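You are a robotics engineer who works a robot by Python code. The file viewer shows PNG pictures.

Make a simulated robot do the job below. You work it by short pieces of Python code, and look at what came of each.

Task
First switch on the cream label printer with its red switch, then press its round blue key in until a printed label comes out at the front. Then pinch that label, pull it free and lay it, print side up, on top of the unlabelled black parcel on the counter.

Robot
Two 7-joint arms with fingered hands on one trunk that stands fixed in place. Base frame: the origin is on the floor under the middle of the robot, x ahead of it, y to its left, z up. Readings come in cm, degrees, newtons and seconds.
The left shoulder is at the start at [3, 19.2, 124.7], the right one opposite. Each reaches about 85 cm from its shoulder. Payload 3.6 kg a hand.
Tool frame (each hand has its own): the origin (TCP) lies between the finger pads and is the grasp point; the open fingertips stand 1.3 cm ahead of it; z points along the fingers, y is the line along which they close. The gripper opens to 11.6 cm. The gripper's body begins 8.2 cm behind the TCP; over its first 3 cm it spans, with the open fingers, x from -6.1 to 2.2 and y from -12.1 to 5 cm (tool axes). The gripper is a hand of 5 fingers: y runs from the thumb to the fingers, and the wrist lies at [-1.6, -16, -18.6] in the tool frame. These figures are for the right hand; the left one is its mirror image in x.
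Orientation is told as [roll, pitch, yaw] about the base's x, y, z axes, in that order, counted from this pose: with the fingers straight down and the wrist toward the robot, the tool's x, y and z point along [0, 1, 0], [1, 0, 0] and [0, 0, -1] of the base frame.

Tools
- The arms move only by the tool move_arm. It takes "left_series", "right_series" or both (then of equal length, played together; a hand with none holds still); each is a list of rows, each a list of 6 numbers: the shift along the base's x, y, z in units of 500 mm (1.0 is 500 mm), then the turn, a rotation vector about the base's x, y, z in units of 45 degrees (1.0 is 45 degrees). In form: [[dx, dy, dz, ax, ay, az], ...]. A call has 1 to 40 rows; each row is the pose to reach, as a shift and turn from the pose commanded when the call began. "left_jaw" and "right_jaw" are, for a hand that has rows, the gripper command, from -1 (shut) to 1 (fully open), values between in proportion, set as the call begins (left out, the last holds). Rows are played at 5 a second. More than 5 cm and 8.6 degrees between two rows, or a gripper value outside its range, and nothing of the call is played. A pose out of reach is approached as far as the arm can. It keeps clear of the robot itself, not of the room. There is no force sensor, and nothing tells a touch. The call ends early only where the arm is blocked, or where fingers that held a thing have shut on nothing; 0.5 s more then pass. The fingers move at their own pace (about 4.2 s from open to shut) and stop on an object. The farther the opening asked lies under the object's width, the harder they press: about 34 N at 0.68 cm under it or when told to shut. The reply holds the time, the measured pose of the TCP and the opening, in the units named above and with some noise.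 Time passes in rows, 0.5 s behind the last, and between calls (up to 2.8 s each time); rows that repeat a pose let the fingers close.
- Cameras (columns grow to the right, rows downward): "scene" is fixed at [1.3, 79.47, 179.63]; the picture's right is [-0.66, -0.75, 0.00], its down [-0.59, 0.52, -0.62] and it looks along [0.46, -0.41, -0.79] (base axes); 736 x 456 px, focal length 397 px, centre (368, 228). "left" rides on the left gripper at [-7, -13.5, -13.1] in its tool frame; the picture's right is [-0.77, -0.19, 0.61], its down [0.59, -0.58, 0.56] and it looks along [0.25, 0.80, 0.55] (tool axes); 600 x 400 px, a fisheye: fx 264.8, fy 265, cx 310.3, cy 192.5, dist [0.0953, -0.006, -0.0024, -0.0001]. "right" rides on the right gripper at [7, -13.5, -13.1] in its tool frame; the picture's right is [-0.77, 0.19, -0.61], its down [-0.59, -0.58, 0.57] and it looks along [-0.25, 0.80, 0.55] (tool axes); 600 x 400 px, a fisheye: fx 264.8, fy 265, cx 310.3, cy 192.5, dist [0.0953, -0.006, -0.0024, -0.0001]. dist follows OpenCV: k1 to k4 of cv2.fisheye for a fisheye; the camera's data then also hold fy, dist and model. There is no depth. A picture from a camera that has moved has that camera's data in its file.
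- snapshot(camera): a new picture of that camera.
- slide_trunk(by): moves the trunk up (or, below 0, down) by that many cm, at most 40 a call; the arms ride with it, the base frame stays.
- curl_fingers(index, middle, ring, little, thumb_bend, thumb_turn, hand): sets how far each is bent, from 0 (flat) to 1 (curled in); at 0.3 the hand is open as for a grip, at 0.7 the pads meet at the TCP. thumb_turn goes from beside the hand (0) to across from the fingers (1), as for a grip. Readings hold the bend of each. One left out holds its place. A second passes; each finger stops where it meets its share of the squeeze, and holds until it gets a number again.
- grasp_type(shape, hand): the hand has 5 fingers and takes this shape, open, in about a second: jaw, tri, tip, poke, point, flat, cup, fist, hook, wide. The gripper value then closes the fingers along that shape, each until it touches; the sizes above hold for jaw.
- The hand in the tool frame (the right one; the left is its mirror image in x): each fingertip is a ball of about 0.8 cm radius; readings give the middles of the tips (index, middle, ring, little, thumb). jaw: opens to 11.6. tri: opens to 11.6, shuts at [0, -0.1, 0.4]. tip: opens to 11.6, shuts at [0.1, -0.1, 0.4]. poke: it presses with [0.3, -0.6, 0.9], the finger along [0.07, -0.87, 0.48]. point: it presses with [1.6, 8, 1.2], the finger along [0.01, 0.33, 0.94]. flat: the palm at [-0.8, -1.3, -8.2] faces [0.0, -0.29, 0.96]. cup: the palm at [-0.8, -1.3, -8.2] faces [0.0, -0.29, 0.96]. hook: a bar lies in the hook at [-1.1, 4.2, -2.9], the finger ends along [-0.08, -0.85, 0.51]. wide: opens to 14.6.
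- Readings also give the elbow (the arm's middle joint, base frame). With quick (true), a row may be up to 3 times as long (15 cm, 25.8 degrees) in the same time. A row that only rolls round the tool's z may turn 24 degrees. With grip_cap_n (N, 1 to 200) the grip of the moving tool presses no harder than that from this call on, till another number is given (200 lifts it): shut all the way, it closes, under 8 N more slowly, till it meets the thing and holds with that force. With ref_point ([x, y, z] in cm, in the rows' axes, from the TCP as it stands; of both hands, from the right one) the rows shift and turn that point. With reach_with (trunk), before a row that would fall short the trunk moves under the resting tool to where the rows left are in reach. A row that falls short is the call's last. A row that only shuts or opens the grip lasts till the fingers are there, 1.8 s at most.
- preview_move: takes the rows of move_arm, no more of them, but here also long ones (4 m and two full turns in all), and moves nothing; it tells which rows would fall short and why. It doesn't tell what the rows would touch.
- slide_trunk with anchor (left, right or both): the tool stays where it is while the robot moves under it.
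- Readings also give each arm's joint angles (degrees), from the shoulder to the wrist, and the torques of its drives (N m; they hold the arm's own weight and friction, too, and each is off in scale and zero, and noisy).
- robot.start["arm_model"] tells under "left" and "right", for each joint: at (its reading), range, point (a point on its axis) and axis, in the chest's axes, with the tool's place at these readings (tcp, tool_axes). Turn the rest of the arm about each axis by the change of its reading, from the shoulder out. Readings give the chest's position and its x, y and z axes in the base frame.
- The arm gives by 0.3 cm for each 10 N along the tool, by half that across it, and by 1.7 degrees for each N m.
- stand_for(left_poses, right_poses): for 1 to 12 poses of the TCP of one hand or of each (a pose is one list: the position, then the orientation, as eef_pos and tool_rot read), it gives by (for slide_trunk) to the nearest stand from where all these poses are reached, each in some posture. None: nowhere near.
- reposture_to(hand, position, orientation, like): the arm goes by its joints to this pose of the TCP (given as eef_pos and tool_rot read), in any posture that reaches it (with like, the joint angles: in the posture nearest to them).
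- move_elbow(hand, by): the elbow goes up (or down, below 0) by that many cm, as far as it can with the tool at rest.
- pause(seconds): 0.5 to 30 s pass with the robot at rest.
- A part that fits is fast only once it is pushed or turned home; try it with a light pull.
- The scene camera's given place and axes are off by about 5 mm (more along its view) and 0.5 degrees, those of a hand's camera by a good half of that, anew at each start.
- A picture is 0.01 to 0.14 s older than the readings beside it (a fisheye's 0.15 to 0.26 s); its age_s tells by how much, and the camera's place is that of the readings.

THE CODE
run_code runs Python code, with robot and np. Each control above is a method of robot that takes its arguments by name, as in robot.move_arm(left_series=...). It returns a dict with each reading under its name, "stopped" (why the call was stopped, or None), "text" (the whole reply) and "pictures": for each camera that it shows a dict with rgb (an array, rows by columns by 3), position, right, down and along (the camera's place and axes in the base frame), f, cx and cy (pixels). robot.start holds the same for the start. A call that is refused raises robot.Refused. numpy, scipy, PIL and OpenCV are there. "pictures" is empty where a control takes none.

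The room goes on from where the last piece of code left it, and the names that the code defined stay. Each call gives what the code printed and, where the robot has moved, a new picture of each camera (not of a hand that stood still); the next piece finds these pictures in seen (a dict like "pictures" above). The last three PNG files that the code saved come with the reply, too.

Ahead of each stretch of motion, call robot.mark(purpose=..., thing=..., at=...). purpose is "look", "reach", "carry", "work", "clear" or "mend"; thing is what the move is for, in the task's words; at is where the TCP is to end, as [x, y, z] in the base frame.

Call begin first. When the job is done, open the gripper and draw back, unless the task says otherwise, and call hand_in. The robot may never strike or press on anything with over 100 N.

Request:
begin()

```text
The code runs in /workdir/runs/start0.
clock: 0.0
left_eef_pos: [31.48, 37.27, 126.72]
left_tool_rot: [-0.1, 0.1, 0.1]
left_gripper_width: 11.6
left_shape: jaw
left_bend: [0.3, 0.3, 0.3, 0.3, 0.3, 0.98]
left_fingertips: [[-0.88, 6.59, 0.51], [1.06, 6.55, 0.47], [2.78, 6.61, 0.0], [4.37, 6.62, -1.94], [0.02, -6.71, 0.38]]
left_joint angles: [-18.9, 82.0, 77.8, 129.2, 97.2, -95.8, 29.5]
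left_joint torques: [1.47, 7.11, 4.95, -2.57, -1.02, 1.29, -0.08]
left_elbow: [0.07, 50.19, 123.58]
right_eef_pos: [55.34, 7.27, 120.88]
right_tool_rot: [0.0, 0.0, 0.1]
right_gripper_width: 11.59
right_shape: jaw
right_bend: [0.3, 0.3, 0.3, 0.3, 0.3, 0.98]
right_fingertips: [[0.88, 6.58, 0.51], [-0.93, 6.61, 0.49], [-2.79, 6.57, 0.01], [-4.37, 6.66, -2.05], [0.04, -6.71, 0.44]]
right_joint angles: [103.4, 34.9, -66.1, 99.4, -122.1, 93.6, -96.7]
right_joint torques: [15.87, 5.4, 6.68, -0.62, -1.54, -0.29, -0.02]
right_elbow: [35.86, -22.67, 134.96]
trunk travel left (down, up): [-43.9, 32.4]
chest position: [1.67, 0.02, 124.6]
chest axes: [[0.9984, 0.0004, -0.0566], [-0.0004, 1.0, -0.0003], [0.0566, 0.0004, 0.9984]]
at 0 s; pictures: scene, right, left
```

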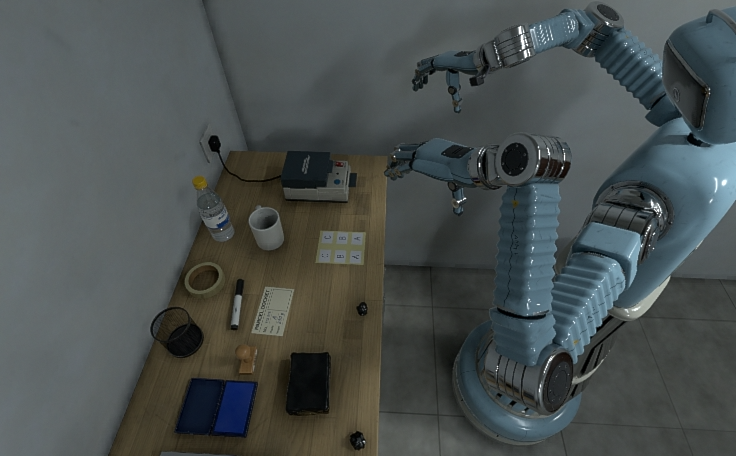

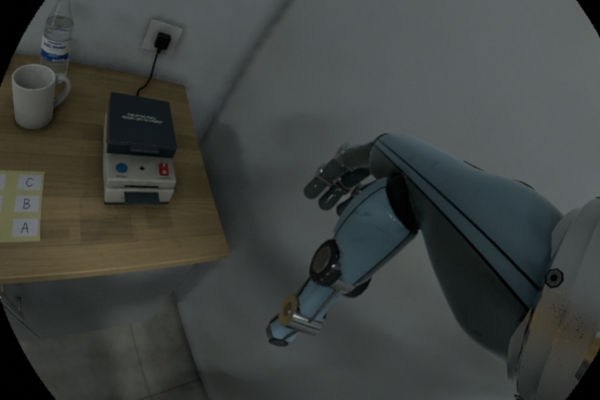

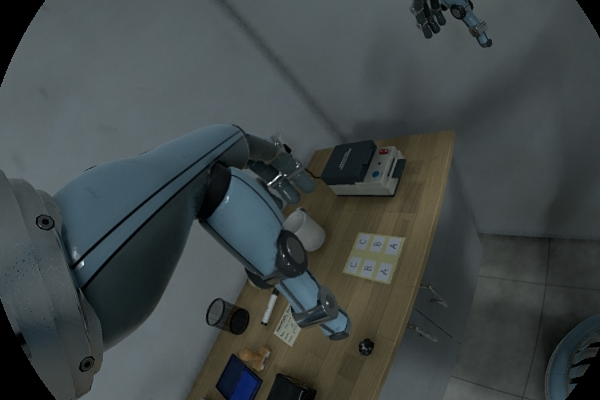

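```python
import cv2
from PIL import Image
S=robot.start
print(S.keys())
for k,p in S['pictures'].items():
    print(k,{a:b for a,b in p.items() if a!='rgb'})
print(S['arm_model'])
def crop(p,box,s,name,gain=1.0):
    im=p['rgb'][box[1]:box[3],box[0]:box[2]].astype(np.float32)
    im=np.clip(im*gain,0,255).astype(np.uint8)
    im=cv2.resize(im,None,fx=s,fy=s,interpolation=cv2.INTER_CUBIC)
    Image.fromarray(im).save(name)
P0=S['pictures']
crop(P0['scene'],(260,130,400,230),8,'a.png',1.6)
crop(P0['right'],(80,80,220,220),7,'b.png',2)
crop(P0['left'],(300,120,440,220),8,'c.png',1.8)
```

```text
dict_keys(['stopped', 'text', 'clock', 'left_eef_pos', 'left_tool_rot', 'left_gripper_width', 'left_shape', 'left_bend', 'left_fingertips', 'left_joint angles', 'left_joint torques', 'left_elbow', 'right_eef_pos', 'right_tool_rot', 'right_gripper_width', 'right_shape', 'right_bend', 'right_fingertips', 'right_joint angles', 'right_joint torques', 'right_elbow', 'trunk travel left (down, up)', 'chest position', 'chest axes', 'pictures', 'arm_model'])
scene {'position': array([  1.3 ,  79.47, 179.63]), 'right': array([-0.6648, -0.747 ,  0.    ]), 'down': array([-0.5878,  0.5231, -0.6171]), 'along': array([ 0.461 , -0.4103, -0.7869]), 'f': 397.2, 'cx': 368.0, 'cy': 228.0, 'age_s': 0.046}
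right {'position': array([ 41.94,  14.29, 133.98]), 'right': array([ 0.1872, -0.7681,  0.6124]), 'down': array([-0.5774, -0.5904, -0.5639]), 'along': array([ 0.7947, -0.2481, -0.554 ]), 'f': 264.8, 'cx': 310.3, 'cy': 192.5, 'fy': 265.0, 'dist': array([ 0.0953, -0.006 , -0.0024, -0.0001]), 'model': 'fisheye', 'age_s': 0.203}
left {'position': array([ 17.82,  30.32, 139.86]), 'right': array([-0.1863, -0.7691, -0.6113]), 'down': array([-0.5775,  0.5891, -0.5651]), 'along': array([ 0.7948,  0.2477, -0.554 ]), 'f': 264.8, 'cx': 310.3, 'cy': 192.5, 'fy': 265.0, 'dist': array([ 0.0953, -0.006 , -0.0024, -0.0001]), 'model': 'fisheye', 'age_s': 0.212}
{'left': {'at': [-18.9, 81.99, 77.8, 129.25, 97.21, -95.8, 29.5], 'range': [[-66.0, 170.0], [-23.0, 147.0], [-147.0, 147.0], [2.0, 144.0], [-164.0, 164.0], [-115.0, 115.0], [-172.0, 172.0]], 'point': [[1.97, 12.42, 0.02], [1.32, 19.19, 0.12], [0.03, 28.39, -0.98], [-1.57, 50.37, -1.03], [3.29, 48.38, 7.08], [12.37, 38.78, 21.53], [16.66, 38.79, 18.09]], 'axis': [[0.0001, -0.9552, -0.2958], [0.9462, 0.0958, -0.3092], [0.1379, -0.9835, 0.1171], [0.8629, 0.0613, -0.5016], [-0.4637, 0.4904, -0.7379], [-0.3075, -0.8701, -0.3851], [-0.7798, -0.0015, 0.626]], 'slides': [False, False, False, False, False, False, False], 'tcp': [29.42, 37.2, 3.83], 'tool_axes': [[-0.0009, 1.0, 0.0013], [0.9984, 0.0008, 0.0566], [0.0566, 0.0014, -0.9984]]}, 'right': {'at': [103.43, 34.93, -66.06, 99.43, -122.05, 93.61, -96.66], 'range': [[-66.0, 170.0], [-23.0, 147.0], [-147.0, 147.0], [2.0, 144.0], [-164.0, 164.0], [-115.0, 115.0], [-172.0, 172.0]], 'point': [[1.97, -12.5, 0.01], [3.92, -18.57, 2.37], [12.59, -20.69, 5.19], [33.34, -22.8, 12.31], [36.3, -13.85, 14.46], [36.74, 5.56, 17.01], [41.03, 5.57, 13.57]], 'axis': [[-0.0001, -0.9554, 0.2952], [0.2325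, -0.2871, -0.9293], [0.9263, -0.2259, 0.3015], [-0.3328, -0.1153, 0.9359], [0.0225, 0.9912, 0.1302], [-0.6224, 0.1158, -0.7741], [0.7794, 0.0011, -0.6265]], 'slides': [False, False, False, False, False, False, False], 'tcp': [53.76, 7.21, -0.69], 'tool_axes': [[-0.001, 1.0, 0.0005], [0.9984, 0.001, 0.0559], [0.0559, 0.0005, -0.9984]]}}
at 0 s; pictures: a.png, b.png, c.png
```

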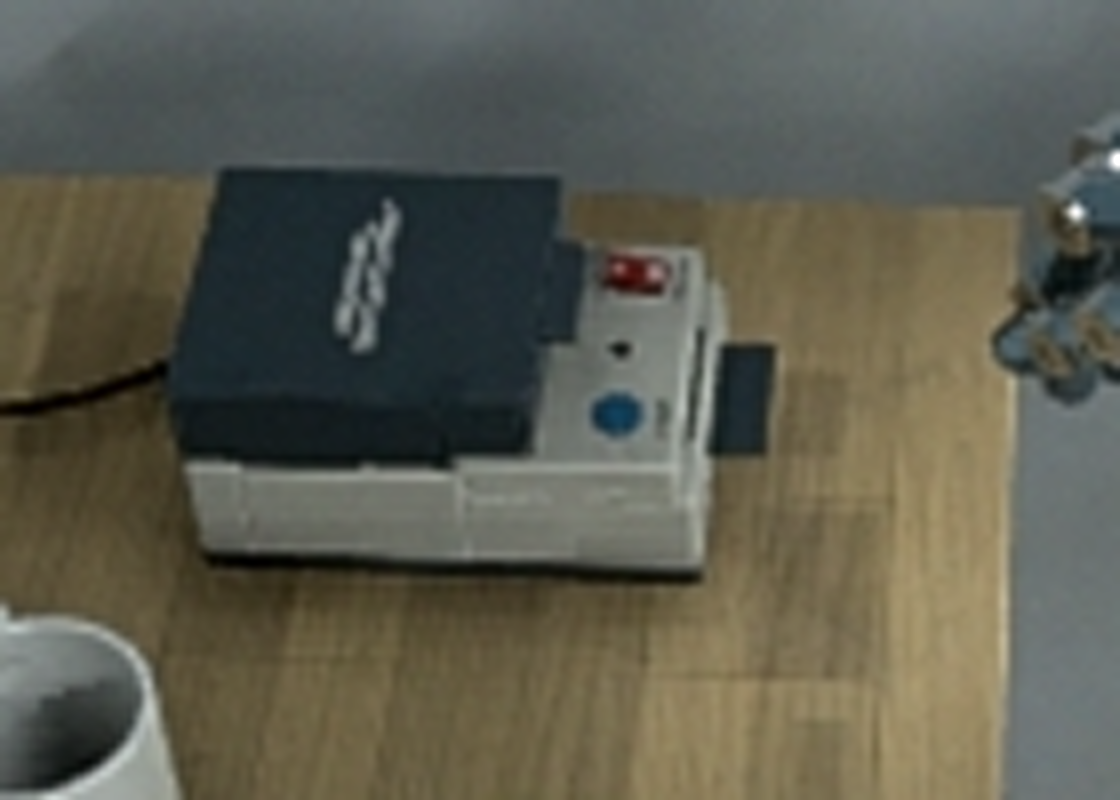

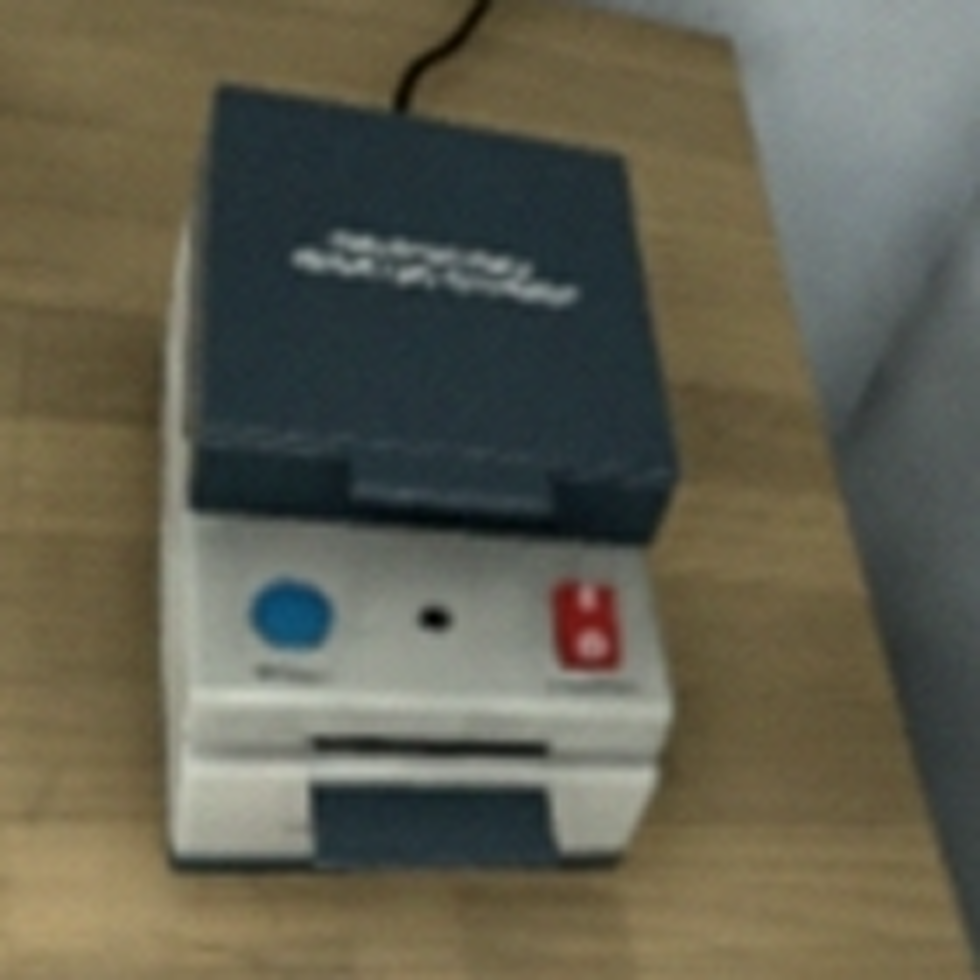

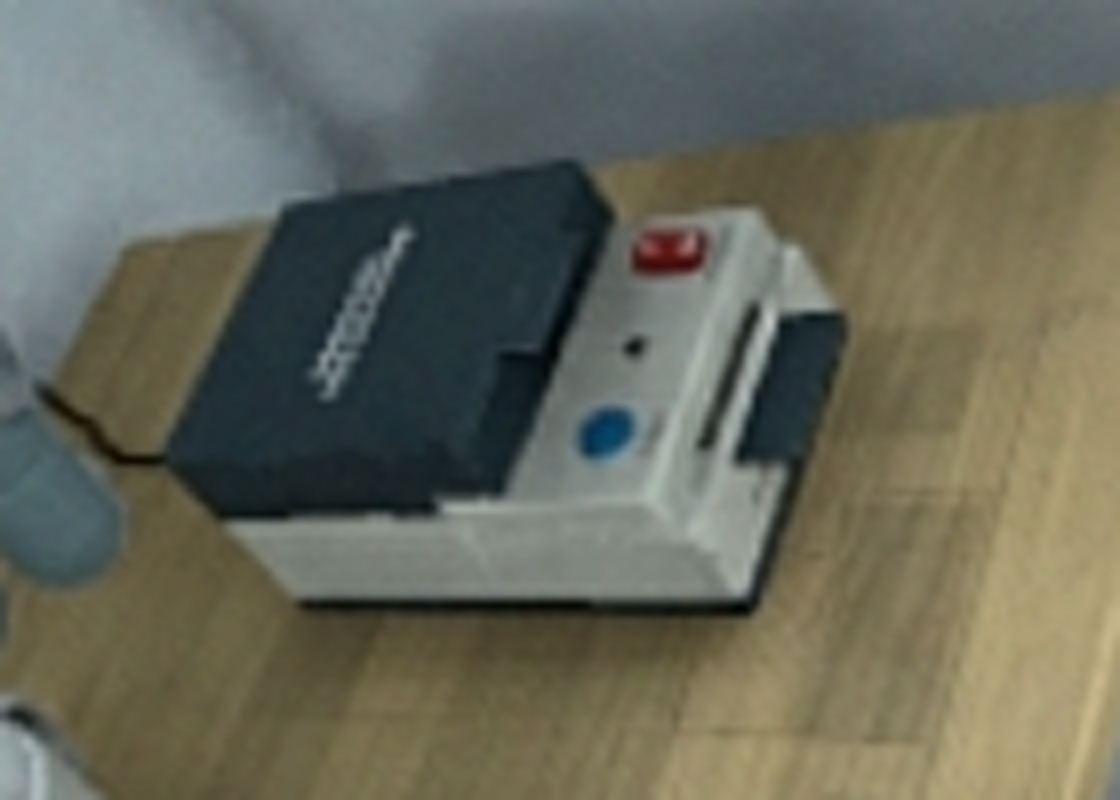

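```python
from scipy.spatial.transform import Rotation as Rot
from scipy.optimize import least_squares
np.set_printoptions(precision=2,suppress=True,linewidth=160)
def avg(cam,n=8):
    ims=[]
    for i in range(n):
        r=robot.snapshot(camera=cam); p=r['pictures'][cam]; ims.append(p['rgb'].astype(np.float32))
    p=dict(p); p['rgb']=np.mean(ims,0); return p
def Rc(p): return np.array([p['right'],p['down'],p['along']],float).T
def ray(p,uv):
    if p.get('model')=='fisheye':
        K=np.array([[p['f'],0,p['cx']],[0,p['fy'],p['cy']],[0,0,1.]])
        xd=np.array([(uv[0]-p['cx'])/p['f'],(uv[1]-p['cy'])/p['fy']]); td=np.linalg.norm(xd); k=p['dist']; t=td
        for i in range(20):
            t-= (t*(1+k[0]*t**2+k[1]*t**4+k[2]*t**6+k[3]*t**8)-td)/(1+3*k[0]*t**2+5*k[1]*t**4+7*k[2]*t**6+9*k[3]*t**8)
        d=np.r_[xd/max(td,1e-9)*np.sin(t),np.cos(t)]
    else:
        d=np.array([(uv[0]-p['cx'])/p['f'],(uv[1]-p['cy'])/p['f'],1])
    d=Rc(p)@d; return np.array(p['position'],float),d/np.linalg.norm(d)
def proj(p,X):
    X=np.asarray(X,float); c=(X-p['position'])@Rc(p)
    if p.get('model')=='fisheye':
        r=np.linalg.norm(c[...,:2],axis=-1); t=np.arctan2(r,c[...,2]); k=p['dist']
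        td=t*(1+k[0]*t**2+k[1]*t**4+k[2]*t**6+k[3]*t**8)
        return np.stack([p['cx']+p['f']*td*c[...,0]/r,p['cy']+p['fy']*td*c[...,1]/r],-1)
    return np.stack([p['cx']+p['f']*c[...,0]/c[...,2],p['cy']+p['f']*c[...,1]/c[...,2]],-1)
def tri(obs):
    A=np.zeros((3,3));b=np.zeros(3)
    for p,uv in obs:
        o,d=ray(p,uv);M=np.eye(3)-np.outer(d,d);A+=M;b+=M@o
    X=np.linalg.solve(A,b)
    f=lambda X:np.concatenate([proj(p,X)-np.array(uv) for p,uv in obs])
    s=least_squares(f,X); return s.x,s.fun
def onz(p,uv,z):
    o,d=ray(p,uv); return o+d*(z-o[2])/d[2]
def uc(box,s,u,v): return (box[0]+(u+.5)/s-.5,box[1]+(v+.5)/s-.5)
A0={c:avg(c) for c in ['scene','left','right']}
sc=lambda u,v:(A0['scene'],uc((260,130),8,u,v))
ri=lambda u,v:(A0['right'],uc((80,80),7,u,v))
le=lambda u,v:(A0['left'],uc((300,120),8,u,v))
for n,o in dict(blue=[sc(617,413),ri(291,613),le(606,433)],led=[sc(621,349),ri(434,618),le(635,347)],O=[sc(654,272),ri(592,646),le(686,246)],I=[sc(617,268),ri(587,598),le(650,244)],
  shelfL=[sc(767,453),ri(316,866),le(786,461)],shelfR=[sc(776,346),ri(558,860),le(847,314)],lidBL=[sc(170,395),ri(218,87),le(166,461)],lidBR=[sc(221,169),ri(624,157),le(285,205)],lidFR=[sc(560,178),ri(676,470),le(577,160)],baseFL=[sc(701,580),ri(171,868),le(752,613)]).items():
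    print(n,*tri(o))
print(robot.snapshot(camera='scene')['clock'])
crop(A0['scene'],(100,130,420,456),4,'a.png',1.6)
crop(A0['right'],(0,0,300,300),4,'b.png',2)
crop(A0['left'],(180,110,480,400),4,'c.png',1.8)
```

```text
blue [68.85 31.23 96.43] [ 1.04  0.42  0.66 -1.23  0.67  1.16]
led [71.53 28.89 96.26] [ 1.03  0.31  0.71 -1.26  0.69  1.33]
O [73.65 25.54 96.6 ] [ 1.02  0.33  0.72 -1.35  0.8   1.37]
I [74.65 26.49 96.78] [ 1.09  0.13  0.83 -1.21  0.52  1.63]
shelfL [65.38 27.07 94.06] [ 0.97  0.63  0.35 -1.9   1.79  0.86]
shelfR [69.67 22.88 93.83] [ 1.1   0.45  0.57 -0.93  0.2   0.88]
lidBL [78.43 44.07 99.12] [ 0.22 -0.56  0.42 -0.76  0.81  1.47]
lidBR [87.15 35.82 99.08] [ 0.42 -0.2   0.71 -1.1   0.94  1.65]
lidFR [77.65 26.7  99.33] [ 0.91  0.32  0.8  -0.83  0.11  1.27]
baseFL [64.99 30.8  90.15] [ 0.97  0.46  0.42 -1.35  0.95  0.8 ]
Traceback (most recent call last):
  File "code2", line 45, in <module>
    print(robot.snapshot(camera='scene')['clock'])
          ~~~~~~~~~~~~~~~~~~~~~~~~~~~~~~^^^^^^^^^
KeyError: 'clock'
at 0 s; pictures: none, as the robot has not moved
```

```python
crop(A0['scene'],(100,130,420,456),4,'a.png',1.6)
crop(A0['right'],(0,0,300,300),4,'b.png',2)
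crop(A0['left'],(180,110,480,400),4,'c.png',1.8)
```

```text
at 0 s; pictures: a.png, b.png, c.png
```

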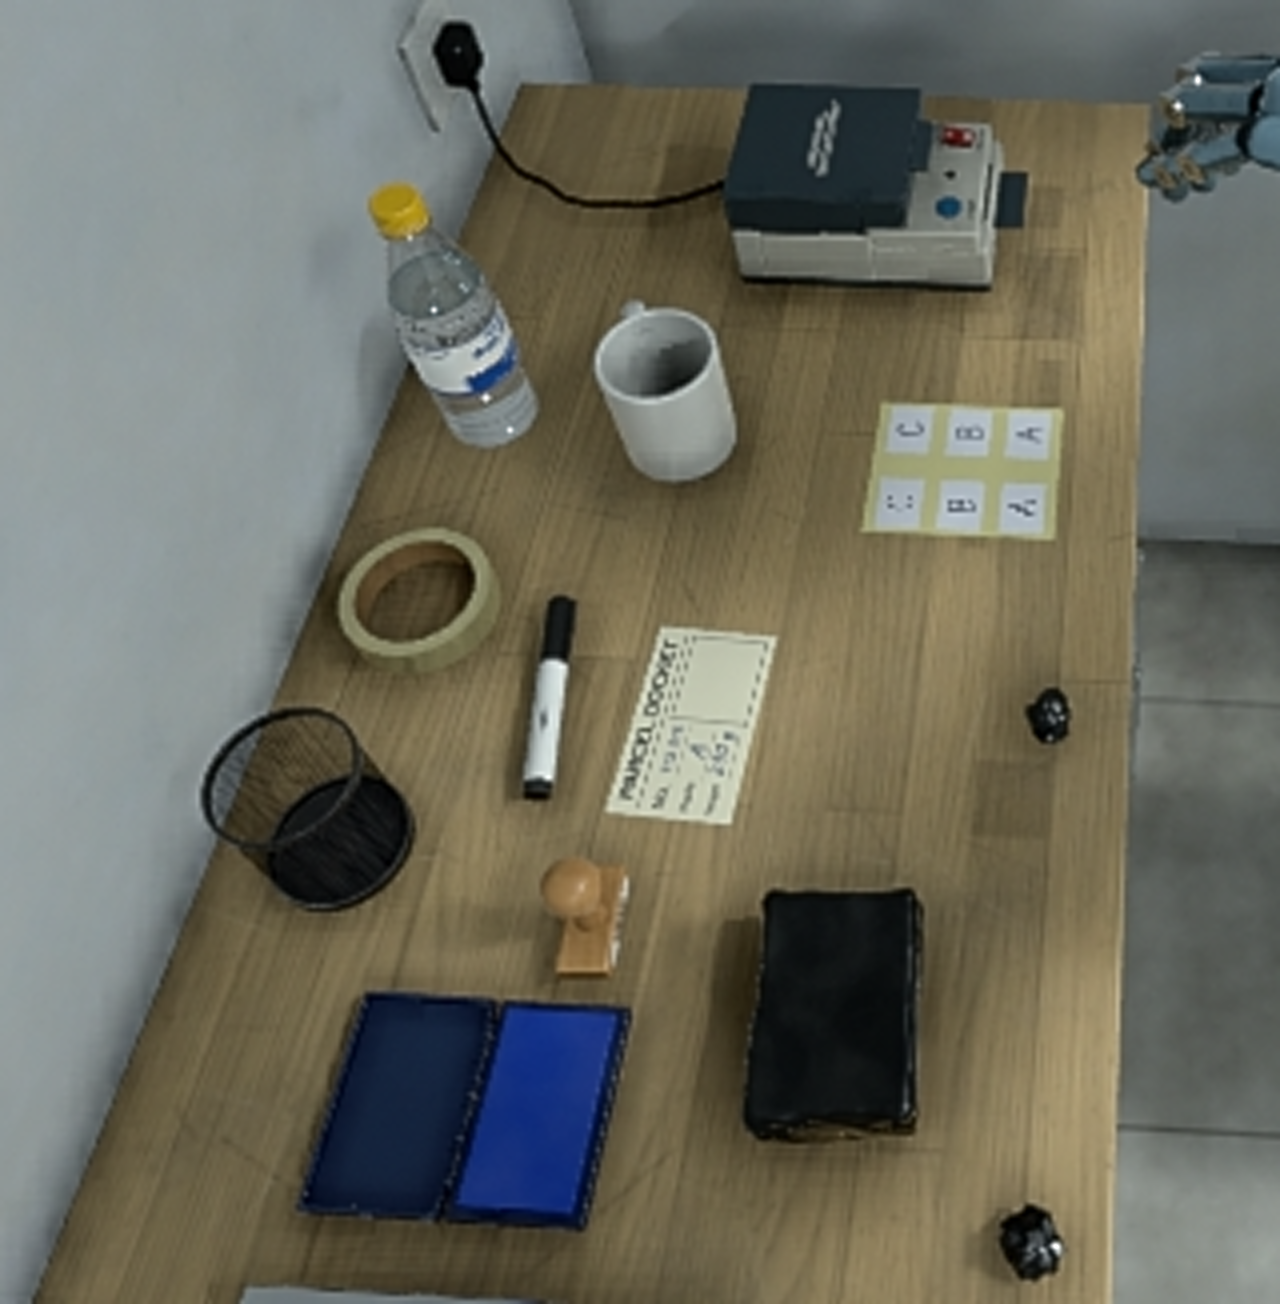

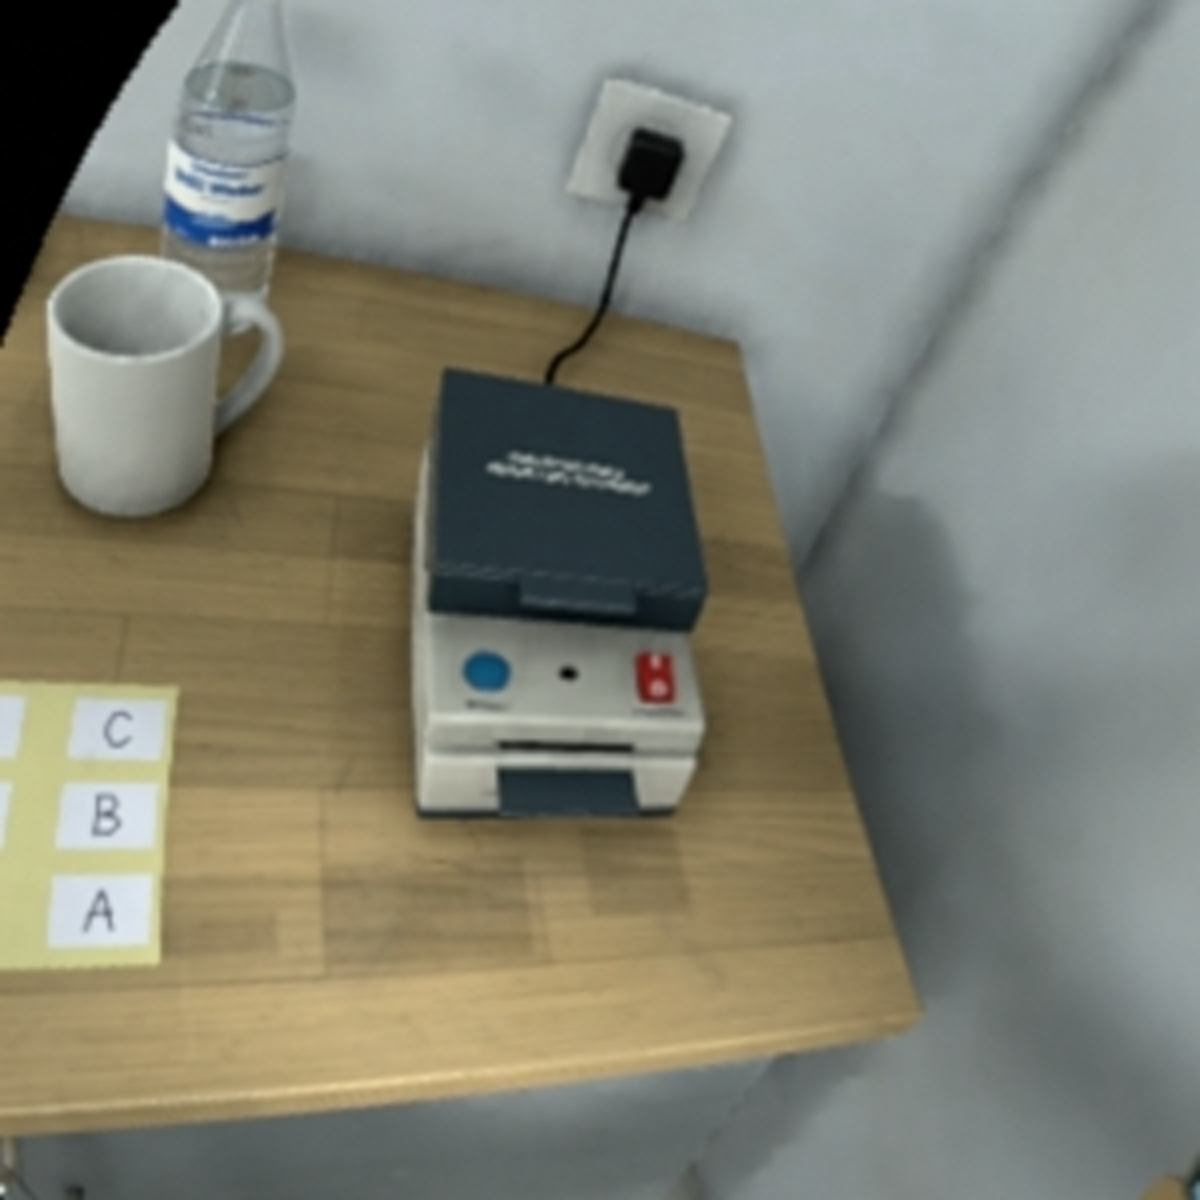

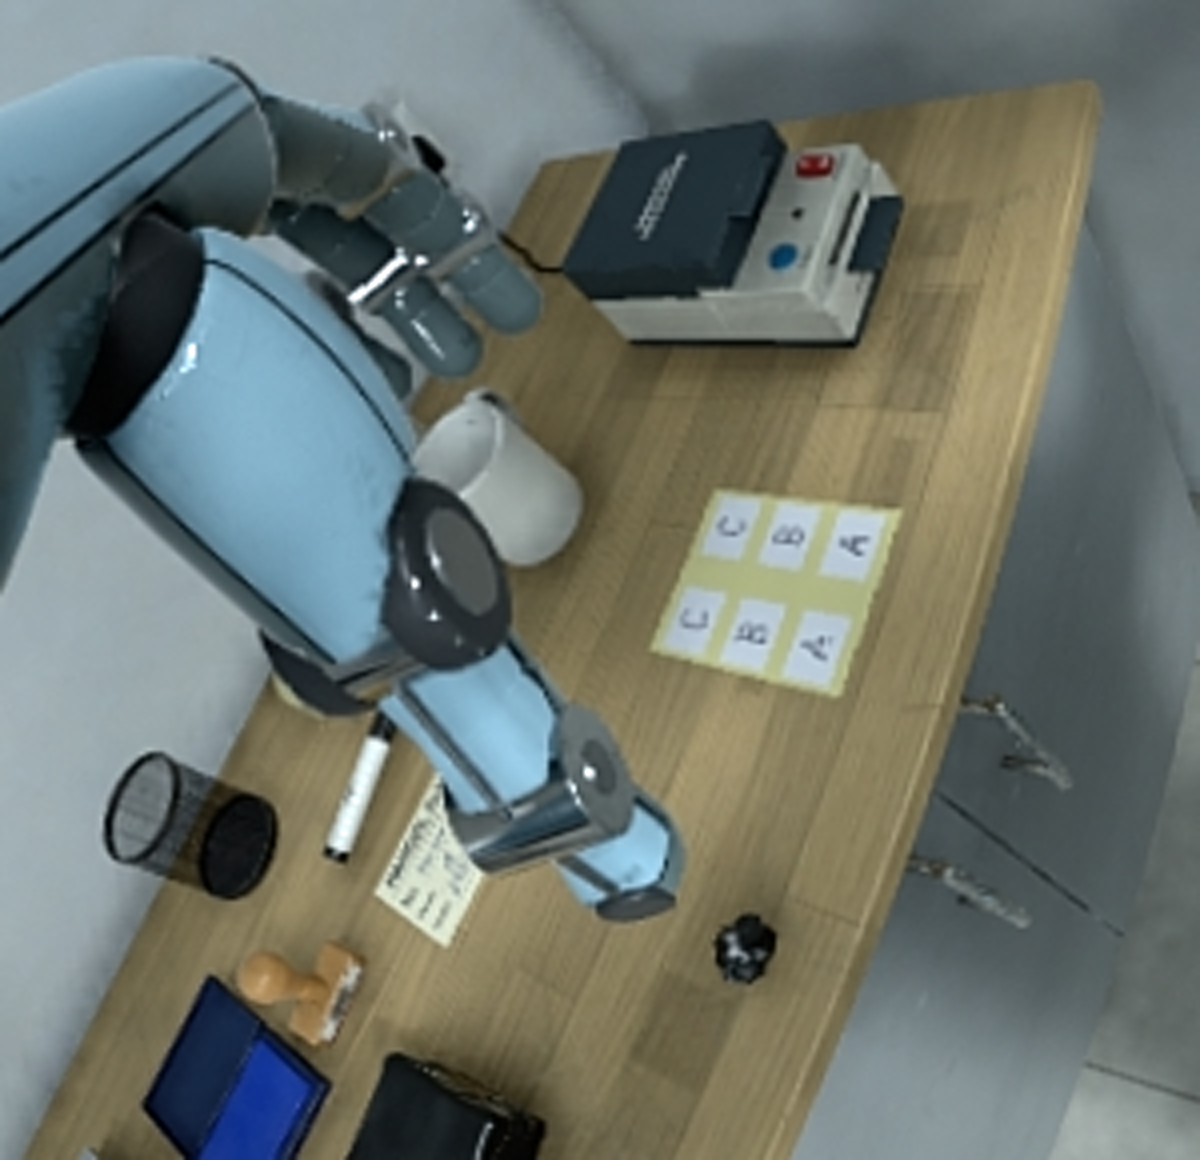

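```python
sc4=lambda u,v:(A0['scene'],uc((100,130),4,u,v))
ri4=lambda u,v:(A0['right'],uc((0,0),4,u,v))
le4=lambda u,v:(A0['left'],uc((180,110),4,u,v))
OBS=dict(blue=[sc(617,413),ri(291,613),le(606,433)],led=[sc(621,349),ri(434,618),le(635,347)],O=[sc(654,272),ri(592,646),le(686,246)],I=[sc(617,268),ri(587,598),le(650,244)],
  shelfL=[sc(767,453),ri(316,866),le(786,461)],shelfR=[sc(776,346),ri(558,860),le(847,314)],lidBL=[sc(170,395),ri(218,87),le(166,461)],lidBR=[sc(221,169),ri(624,157),le(285,205)],lidFR=[sc(560,178),ri(676,470),le(577,160)],baseFL=[sc(701,580),ri(171,868),le(752,613)],
  sh1=[sc4(881,403),ri4(179,687),le4(715,490)],sh2=[sc4(1064,408),ri4(160,962),le4(902,508)],sh3=[sc4(1055,539),le4(841,696)],sh4=[sc4(862,532),le4(650,650)],
  cBR=[sc4(521,84),ri4(740,342),le4(543,162)],dock1=[sc4(606,813),le4(375,893)],dock2=[sc4(731,824),le4(447,946)],ball=[sc4(1048,715),le4(745,948)],pad=[sc4(365,993),le4(213,977)],pad2=[sc4(630,1008),le4(331,1083)],
  knob=[sc4(571,887),le4(264,978)],pen=[sc4(537,790),le4(337,853)],
  slotL=[ri(312,743),le(704,447)],slotR=[ri(549,750),le(757,305)])
for n,o in OBS.items(): print(n,*tri(o))
print('parcel',tri([sc4(768,892),le4(390,1054)]),tri([sc4(915,890),le4(497,1118)]))
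for z in (93,94,95):
    print(z,[onz(*sc4(*q),z) for q in [(768,892),(915,890),(905,1120),(745,1125)]])
print('edge',[onz(*sc4(*q),90) for q in [(1147,104),(1135,600),(1113,1300)]], onz(*ri4(920,1015),90))
crop(A0['scene'],(270,335,350,430),10,'a.png',3)
crop(A0['left'],(250,350,340,400),10,'c.png',3)
crop(A0['right'],(100,90,190,210),9,'b.png',2)
```

```text
blue [68.85 31.23 96.43] [ 1.04  0.42  0.66 -1.23  0.67  1.16]
led [71.53 28.89 96.26] [ 1.03  0.31  0.71 -1.26  0.69  1.33]
O [73.65 25.54 96.6 ] [ 1.02  0.33  0.72 -1.35  0.8   1.37]
I [74.65 26.49 96.78] [ 1.09  0.13  0.83 -1.21  0.52  1.63]
shelfL [65.38 27.07 94.06] [ 0.97  0.63  0.35 -1.9   1.79  0.86]
shelfR [69.67 22.88 93.83] [ 1.1   0.45  0.57 -0.93  0.2   0.88]
lidBL [78.43 44.07 99.12] [ 0.22 -0.56  0.42 -0.76  0.81  1.47]
lidBR [87.15 35.82 99.08] [ 0.42 -0.2   0.71 -1.1   0.94  1.65]
lidFR [77.65 26.7  99.33] [ 0.91  0.32  0.8  -0.83  0.11  1.27]
baseFL [64.99 30.8  90.15] [ 0.97  0.46  0.42 -1.35  0.95  0.8 ]
sh1 [62.53 43.26 89.39] [ 0.57  0.25  0.34 -1.26  1.14  0.82]
sh2 [53.12 33.87 89.86] [ 1.02  0.19  0.3  -1.15  0.77  0.72]
sh3 [45.53 41.78 89.75] [-0.03 -0.05  0.02  0.04]
sh4 [54.63 51.12 89.89] [-0.2  -0.42  0.16  0.38]
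cBR [111.57  44.92  88.79] [-0.1  -0.7   0.03 -0.69  1.17  1.09]
dock1 [48.73 74.53 90.2 ] [-0.44 -0.71  0.32  0.85]
dock2 [43.19 69.39 90.19] [-0.38 -0.55  0.26  0.62]
ball [35.51 51.03 90.94] [ 0.25  0.29 -0.14 -0.26]
pad [47.97 89.92 91.03] [-0.28 -0.43  0.21  0.62]
pad2 [37.76 79.53 90.67] [-0.26 -0.32  0.16  0.43]
knob [42.98 78.49 96.5 ] [-0.38 -0.58  0.26  0.73]
pen [52.36 76.86 90.93] [-0.48 -0.86  0.38  1.03]
slotL [66.96 28.84 95.32] [-0.02 -0.86  1.25  0.36]
slotR [71.09 24.73 95.19] [-0.02 -0.7   1.    0.27]
parcel (array([36.34, 70.62, 94.97]), array([-0.32, -0.4 ,  0.19,  0.47])) (array([31.18, 64.54, 94.71]), array([-0.3 , -0.32,  0.16,  0.36]))
93 [array([37.03, 70.41, 93.  ]), array([31.68, 64.23, 93.  ]), array([22.59, 72.02, 93.  ]), array([27.82, 78.26, 93.  ])]
94 [array([36.62, 70.52, 94.  ]), array([31.33, 64.41, 94.  ]), array([22.34, 72.11, 94.  ]), array([27.51, 78.27, 94.  ])]
95 [array([36.2 , 70.62, 95.  ]), array([30.98, 64.59, 95.  ]), array([22.1, 72.2, 95. ]), array([27.2 , 78.28, 95.  ])]
edge [array([72.71,  7.69, 90.  ]), array([38.4, 41.1, 90. ]), array([ 9.89, 69.21, 90.  ])] [71.78  7.   90.  ]
at 0 s; pictures: a.png, c.png, b.png
```

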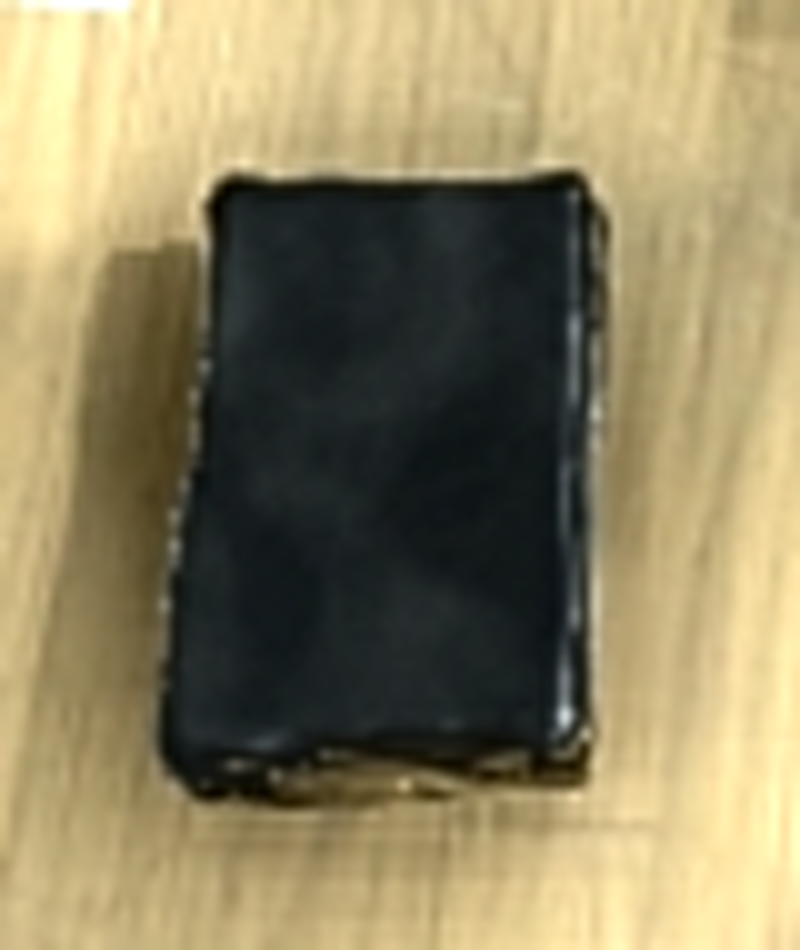

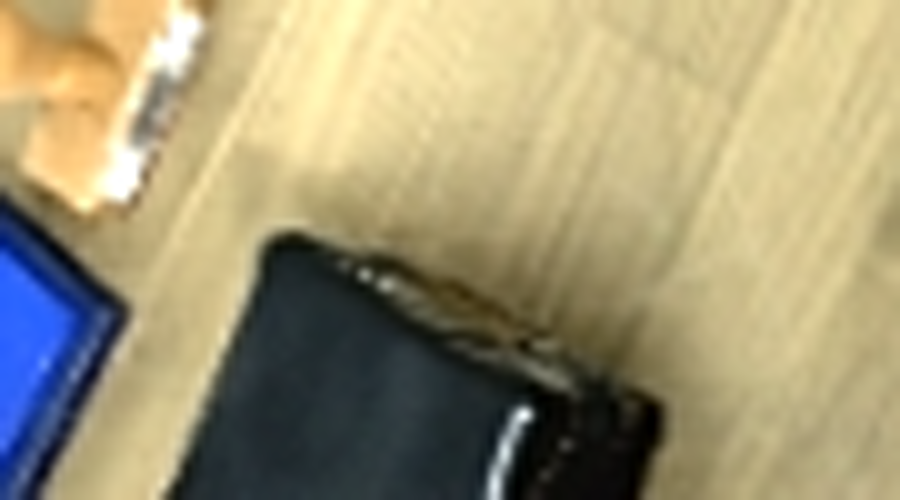

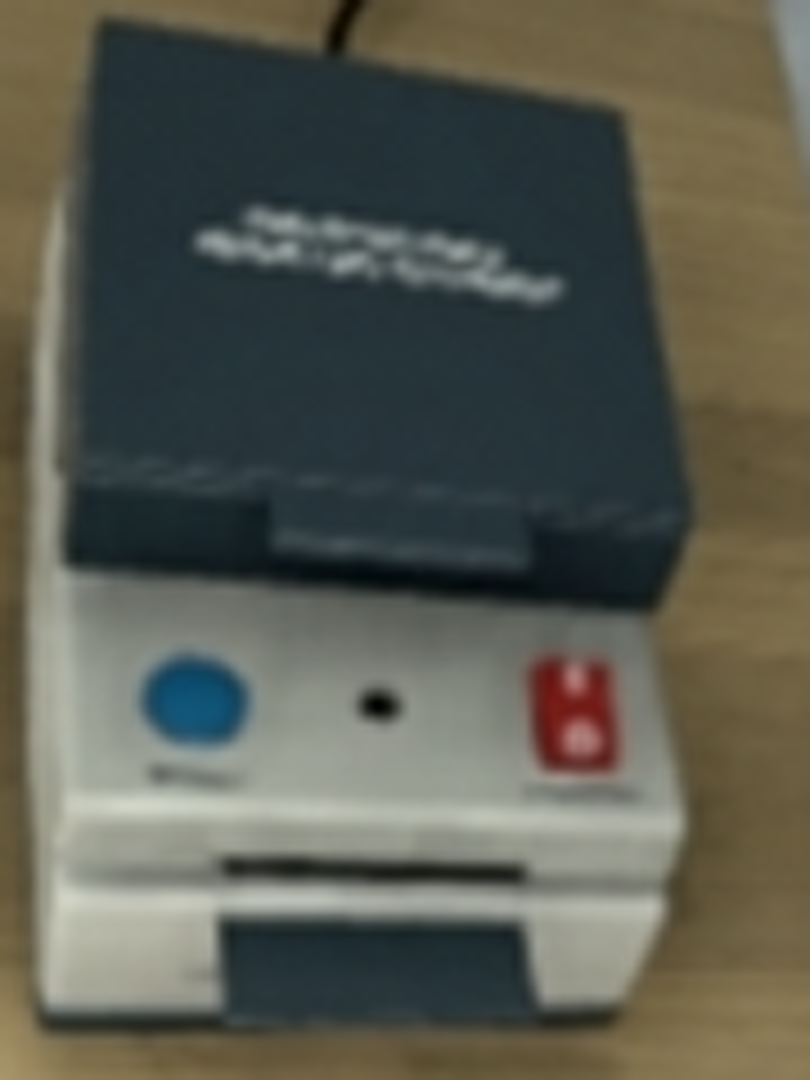

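```python
R0=np.array([[0,1,0],[1,0,0],[0,0,-1.]]).T
def rpy2R(r): return Rot.from_euler('xyz',r,degrees=True).as_matrix()@R0
def R2rpy(R): return Rot.from_matrix(R@R0.T).as_euler('xyz',degrees=True)
AM=S['arm_model']
def fk(h,q,cp=None,ca=None,full=False):
    m=AM[h]; cp=np.array(S['chest position'] if cp is None else cp); C=np.array(S['chest axes'] if ca is None else ca).T
    R=np.eye(3);t=np.zeros(3);pts=[]
    for i in range(7):
        a=np.array(m['axis'][i]);p=np.array(m['point'][i]);pts.append(cp+C@(R@p+t))
        Ri=Rot.from_rotvec(a*np.radians(q[i]-m['at'][i])).as_matrix()
        t=t+R@(p-Ri@p);R=R@Ri
    P=cp+C@(R@np.array(m['tcp'])+t);T=C@R@np.array(m['tool_axes']).T
    return (P,T,np.array(pts)) if full else (P,T)
def ik(h,P,R,q0,cp=None,w=0.002):
    rg=np.array(AM[h]['range']);q0=np.clip(q0,rg[:,0]+1.1,rg[:,1]-1.1)
    def f(q):
        p,T=fk(h,q,cp);return np.r_[p-P,30*Rot.from_matrix(T@R.T).as_rotvec(),w*(q-q0)]
    s=least_squares(f,q0,bounds=(rg[:,0]+1,rg[:,1]-1));return s.x,np.linalg.norm(s.fun[:6])
print(fk('left',S['left_joint angles'],full=True)); print(fk('right',S['right_joint angles'],full=True))
def Rz(a): return Rot.from_euler('z',a,degrees=True).as_matrix()
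def Ry(a): return Rot.from_euler('y',a,degrees=True).as_matrix()
def Rx(a): return Rot.from_euler('x',a,degrees=True).as_matrix()
UP=np.array([[0,-1,0],[0,0,-1],[1,0,0.]]).T  # thumb on top
DN=np.array([[0,1,0],[0,0,1],[1,0,0.]]).T
rng=np.random.default_rng(0)
def sols(h,P,R,n=14,cp=None):
    rg=np.array(AM[h]['range']);out=[]
    for i in range(n):
        q,e=ik(h,np.array(P,float),R,rng.uniform(rg[:,0],rg[:,1]),cp)
        if e<0.1: out.append(q); print('   ',q.round(0),'elbow',fk(h,q,cp,full=True)[2][3].round(0))
    return out
for yaw in (0,46):
    print('press',yaw);R=Rz(yaw)@R0;sols('left',np.array([74.6,26.5,97])-R@[-1.6,8,1.2],R,8)
    print('pinch',yaw);sols('left',[66,23.5,95],Rz(yaw)@UP,10)
print('place');sols('left',[26.5,68.5,96],Rz(49)@UP,10)
```

```text
(array([ 31.25,  37.25, 126.76]), array([[-0.,  1.,  0.],
       [ 1.,  0.,  0.],
       [ 0.,  0., -1.]]), array([[  3.63,  12.44, 124.5 ],
       [  2.99,  19.21, 124.64],
       [  1.63,  28.41, 123.61],
       [  0.03,  50.39, 123.65],
       [  5.34,  48.41, 131.47],
       [ 15.23,  38.83, 145.4 ],
       [ 19.32,  38.84, 141.72]]))
(array([ 55.32,   7.25, 120.82]), array([[-0.,  1., -0.],
       [ 1.,  0., -0.],
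       [-0., -0., -1.]]), array([[  3.64, -12.48, 124.5 ],
       [  5.73, -18.55, 126.75],
       [ 14.54, -20.66, 129.07],
       [ 35.67, -22.75, 134.99],
       [ 38.75, -13.8 , 136.96],
       [ 39.33,   5.61, 139.46],
       [ 43.42,   5.62, 135.78]]))
press 0
    [  96.   67. -118.   88.   44.  -24.   84.] elbow [ 28.  39. 133.]
    [111.   3. 146.  87. -45. -47. -99.] elbow [ 35.  10. 132.]
    [111.   3. 146.  87. -45. -47. -99.] elbow [ 35.  10. 132.]
    [  53.   63.  -49.   88. -134.   50. -136.] elbow [ 25.  43. 118.]
    [  90.   68. -109.   88. -133.   28. -103.] elbow [ 28.  40. 131.]
pinch 0
    [ 99. -22. 130.  96. 145.  53. -82.] elbow [ 31.   1. 122.]
    [  60.   60.  -70.   96. -142.   52.   67.] elbow [ 27.  41. 119.]
    [  75.   62.  -93.   96. -142.   44.   81.] elbow [ 29.  40. 124.]
    [  43.   50.  -42.   96. -147.   63.   49.] elbow [ 24.  39. 111.]
    [ 99. -22. 130.  96. 145.  53. -82.] elbow [ 31.   1. 122.]
    [  36.   42.  -29.   95.   28.  -69. -142.] elbow [ 23.  37. 106.]
press 46
    [ 110.   32. -138.   74.   78.  -54.  121.] elbow [ 36.  21. 135.]
    [  94.   42. -105.   75. -124.   74.  -68.] elbow [ 35.  28. 129.]
    [ 51.  10.  -6.  73. -24. -92.  54.] elbow [ 30.  20. 106.]
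pinch 46
    [  58.   29.  -49.   73. -163.   93.   89.] elbow [ 32.  27. 111.]
    [  58.   29.  -49.   73. -163.   93.   89.] elbow [ 32.  27. 111.]
    [  91.   36. -109.   73. -120.   69.  117.] elbow [ 36.  26. 126.]
    [ 47.  10. -15.  72. 163.  93.  64.] elbow [ 28.  20. 104.]
place
    [-20. 124. -50. 112. 163.  27. 169.] elbow [  8.  47. 139.]
    [  45.  121. -105.  113.    0.  -25.  -43.] elbow [  2.  48. 137.]
    [153.  96. 134. 108. 158.  29. 171.] elbow [  9.  47. 139.]
    [  88.   44.  138.  111.  145.   69. -110.] elbow [ 33.  35. 126.]
    [ 103.  134. -146.  110. -155.   30.   91.] elbow [ -6.  47. 131.]
    [-21. 124. -50. 112. 163.  27. 169.] elbow [  8.  47. 139.]
    [ 56.  20. 114. 113. 163.  89. -71.] elbow [ 29.  28. 107.]
    [  81.  125. -133.  112.   12.  -26.  -65.] elbow [ -2.  48. 135.]
    [ -4. 122. -62. 112. -12. -26. -21.] elbow [  6.  47. 139.]
at 0 s; pictures: none, as the robot has not moved
```

```python
CMD={'left':[np.array(S['left_eef_pos'],float),rpy2R([0,0,0])],'right':[np.array(S['right_eef_pos'],float),rpy2R([0,0,0])]}
LAST=S
def rows_of(h,poses):
    P,R=CMD[h]
    return [list(map(float,np.r_[(p-P)/50,np.degrees(Rot.from_matrix(r@R.T).as_rotvec())/45])) for p,r in poses]
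def line(P0_,R0_,P1,R1,step=3.5,astep=6.5,n=None,ease=True):
    P0_=np.array(P0_,float);P1=np.array(P1,float)
    rv=Rot.from_matrix(R1@R0_.T).as_rotvec();k=1.5 if ease else 1
    if n is None: n=int(max(2,np.ceil(k*np.linalg.norm(P1-P0_)/step),np.ceil(k*np.degrees(np.linalg.norm(rv))/astep)))
    out=[]
    for i in range(1,n+1):
        s=i/n; s=s*s*(3-2*s) if ease else s
        out.append((P0_+s*(P1-P0_),Rot.from_rotvec(s*rv).as_matrix()@R0_))
    return out
def show(r,h='left'):
    global LAST; LAST=r
    print('stopped',r['stopped'],'t',r.get('clock'))
    for k in ['eef_pos','tool_rot','gripper_width','bend','fingertips','joint angles','joint torques','elbow']: print(' ',k,r[h+'_'+k])
    print('  cmd',CMD[h][0],R2rpy(CMD[h][1]),'chest',r['chest position'])
def play(poses,h='left',quiet=False,**kw):
    r=robot.move_arm(**{h+'_series':rows_of(h,poses)},**kw)
    CMD[h]=[poses[-1][0].copy(),poses[-1][1].copy()]
    if not quiet: show(r,h)
    if r['stopped']: print(r['text'])
    return r
def prev(poses,h='left'):
    print(robot.preview_move(**{h+'_series':rows_of(h,poses)})['text'])
TIP=np.array([-1.6,8,1.2])
Rp=Rz(10)@Ry(8)@R0
Ih=np.array([74.7,26.6,96.8])
P1=Ih+[-1.5,-0.3,6]-Rp@TIP
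path=line(*CMD['left'],P1,Rp); print(P1,len(path)); prev(path)
q=np.array(S['left_joint angles'])
for p,r in path[::3]+[path[-1]]:
    q,e=ik('left',p,r,q); print(q.round(0),round(e,2),fk('left',q,full=True)[2][[3,5]].round(0).tolist(),p+r@[-7,-13.5,-13.1])
```

```text
[ 65.28  26.53 105.1 ] 18
left hand would fall short: row 15, 16, 17, 18 (row 15: joint 1, 2 at its end (1 is at the shoulder); short by 1.3 cm and 0.0 degrees; another posture of the arm reaches the last pose; with reach_with the robot looks for a place from which the rows are in reach)
left fingertips at the last pose, as now bent (base frame): [[71.6, 26.7, 103.7], [71.3, 28.6, 103.7], [71.1, 30.4, 104.2], [71.1, 32.0, 106.2], [58.5, 25.3, 105.7]]
[-19.  82.  77. 129.  97. -95.  30.] 0.0 [[0.0, 50.0, 124.0], [16.0, 39.0, 145.0]] [ 18.31  30.15 139.64]
[-21.  86.  67. 130.  91. -86.  34.] 0.0 [[1.0, 50.0, 126.0], [20.0, 37.0, 143.0]] [ 22.64  28.64 137.34]
[-27. 100.  53. 126.  83. -68.  45.] 0.0 [[4.0, 50.0, 132.0], [28.0, 34.0, 139.0]] [ 30.4   25.96 133.19]
[-43. 123.  48. 114.  78. -47.  59.] 0.0 [[12.0, 45.0, 140.0], [37.0, 31.0, 134.0]] [ 39.57  22.83 128.29]
[-57. 143.  50.  97.  79. -37.  66.] 0.0 [[21.0, 39.0, 140.0], [45.0, 28.0, 130.0]] [ 48.08  19.97 123.73]
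[-65. 146.  55.  91.  77. -35.  67.] 3.43 [[23.0, 38.0, 139.0], [47.0, 28.0, 127.0]] [ 53.85  18.05 120.64]
[-65. 146.  54.  91.  76. -34.  68.] 4.77 [[23.0, 38.0, 138.0], [47.0, 28.0, 127.0]] [ 55.13  17.63 119.95]
at 0 s; pictures: scene
```

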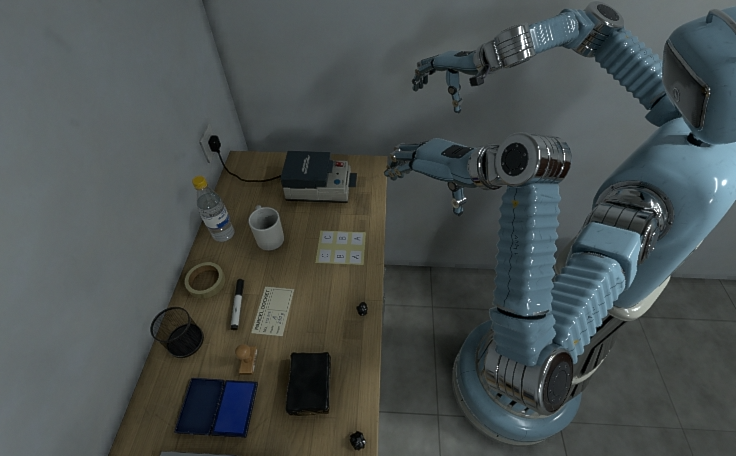

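```python
qs=np.array(S['left_joint angles'])
for seed in ([45,58,-35,88,46,-55,40],[60,64,-60,88,46,-45,55],[80,68,-90,88,46,-35,70]):
    qg,e=ik('left',P1,Rp,np.array(seed,float)); print('goal',qg.round(0),e)
    for s in np.linspace(0,1,7):
        p,T,pts=fk('left',qs+s*(qg-qs),full=True); print('  ',p.round(0),R2rpy(T).round(0),pts[3].round(0),pts[5].round(0),(p+T@[-7,-13.5,-13.1]).round(0))
```

```text
goal [ 58.  57. -37.  89.  47. -77.  45.] 0.00032737562700400907
   [ 31.  37. 127.] [ 0. -0.  0.] [  0.  50. 124.] [ 15.  39. 145.] [ 18.  30. 140.]
   [ 37.  39. 124.] [-10.   1.   5.] [  3.  50. 120.] [ 21.  43. 142.] [ 24.  34. 138.]
   [ 43.  40. 120.] [-17.   3.   9.] [  8.  50. 118.] [ 27.  44. 138.] [ 31.  35. 135.]
   [ 50.  38. 115.] [-19.   7.  10.] [ 13.  48. 116.] [ 35.  43. 134.] [ 39.  34. 131.]
   [ 56.  34. 111.] [-17.  10.  10.] [ 18.  46. 116.] [ 42.  39. 131.] [ 45.  30. 127.]
   [ 61.  30. 107.] [-11.  11.  10.] [ 23.  43. 117.] [ 48.  33. 128.] [ 51.  24. 124.]
   [ 65.  27. 105.] [-0.  8. 10.] [ 28.  40. 119.] [ 52.  26. 126.] [ 55.  18. 120.]
goal [ 70.  65. -60.  89.  57. -66.  54.] 0.0003041571188033551
   [ 31.  37. 127.] [ 0. -0.  0.] [  0.  50. 124.] [ 15.  39. 145.] [ 18.  30. 140.]
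   [ 38.  37. 124.] [-11.   1.   3.] [  4.  50. 121.] [ 22.  42. 142.] [ 25.  32. 138.]
   [ 44.  36. 120.] [-19.   5.   5.] [  9.  50. 119.] [ 29.  42. 138.] [ 32.  33. 135.]
   [ 51.  33. 115.] [-21.   9.   6.] [ 14.  48. 119.] [ 37.  40. 134.] [ 40.  30. 132.]
   [ 56.  29. 111.] [-19.  11.   7.] [ 19.  46. 119.] [ 43.  35. 131.] [ 46.  26. 128.]
   [ 61.  27. 107.] [-11.  12.   8.] [ 24.  44. 121.] [ 48.  30. 128.] [ 51.  21. 124.]
   [ 65.  27. 105.] [-0.  8. 10.] [ 27.  41. 125.] [ 52.  26. 126.] [ 55.  18. 120.]
goal [ 89.  69. -89.  90.  65. -53.  62.] 0.0004711005454902191
   [ 31.  37. 127.] [ 0. -0.  0.] [  0.  50. 124.] [ 15.  39. 145.] [ 18.  30. 140.]
   [ 39.  35. 123.] [-13.   2.   1.] [  5.  50. 121.] [ 23.  41. 142.] [ 26.  31. 138.]
   [ 46.  32. 119.] [-22.   6.   0.] [ 11.  50. 120.] [ 32.  40. 137.] [ 34.  30. 135.]
   [ 52.  27. 115.] [-25.  10.   0.] [ 17.  48. 121.] [ 39.  36. 133.] [ 42.  26. 132.]
   [ 57.  23. 110.] [-21.  13.   1.] [ 22.  46. 123.] [ 45.  31. 130.] [ 48.  21. 127.]
   [ 61.  22. 106.] [-12.  13.   5.] [ 25.  43. 127.] [ 49.  27. 127.] [ 52.  17. 123.]
   [ 65.  27. 105.] [-0.  8. 10.] [ 28.  40. 131.] [ 52.  26. 126.] [ 55.  18. 120.]
at 0 s; pictures: none, as the robot has not moved
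```

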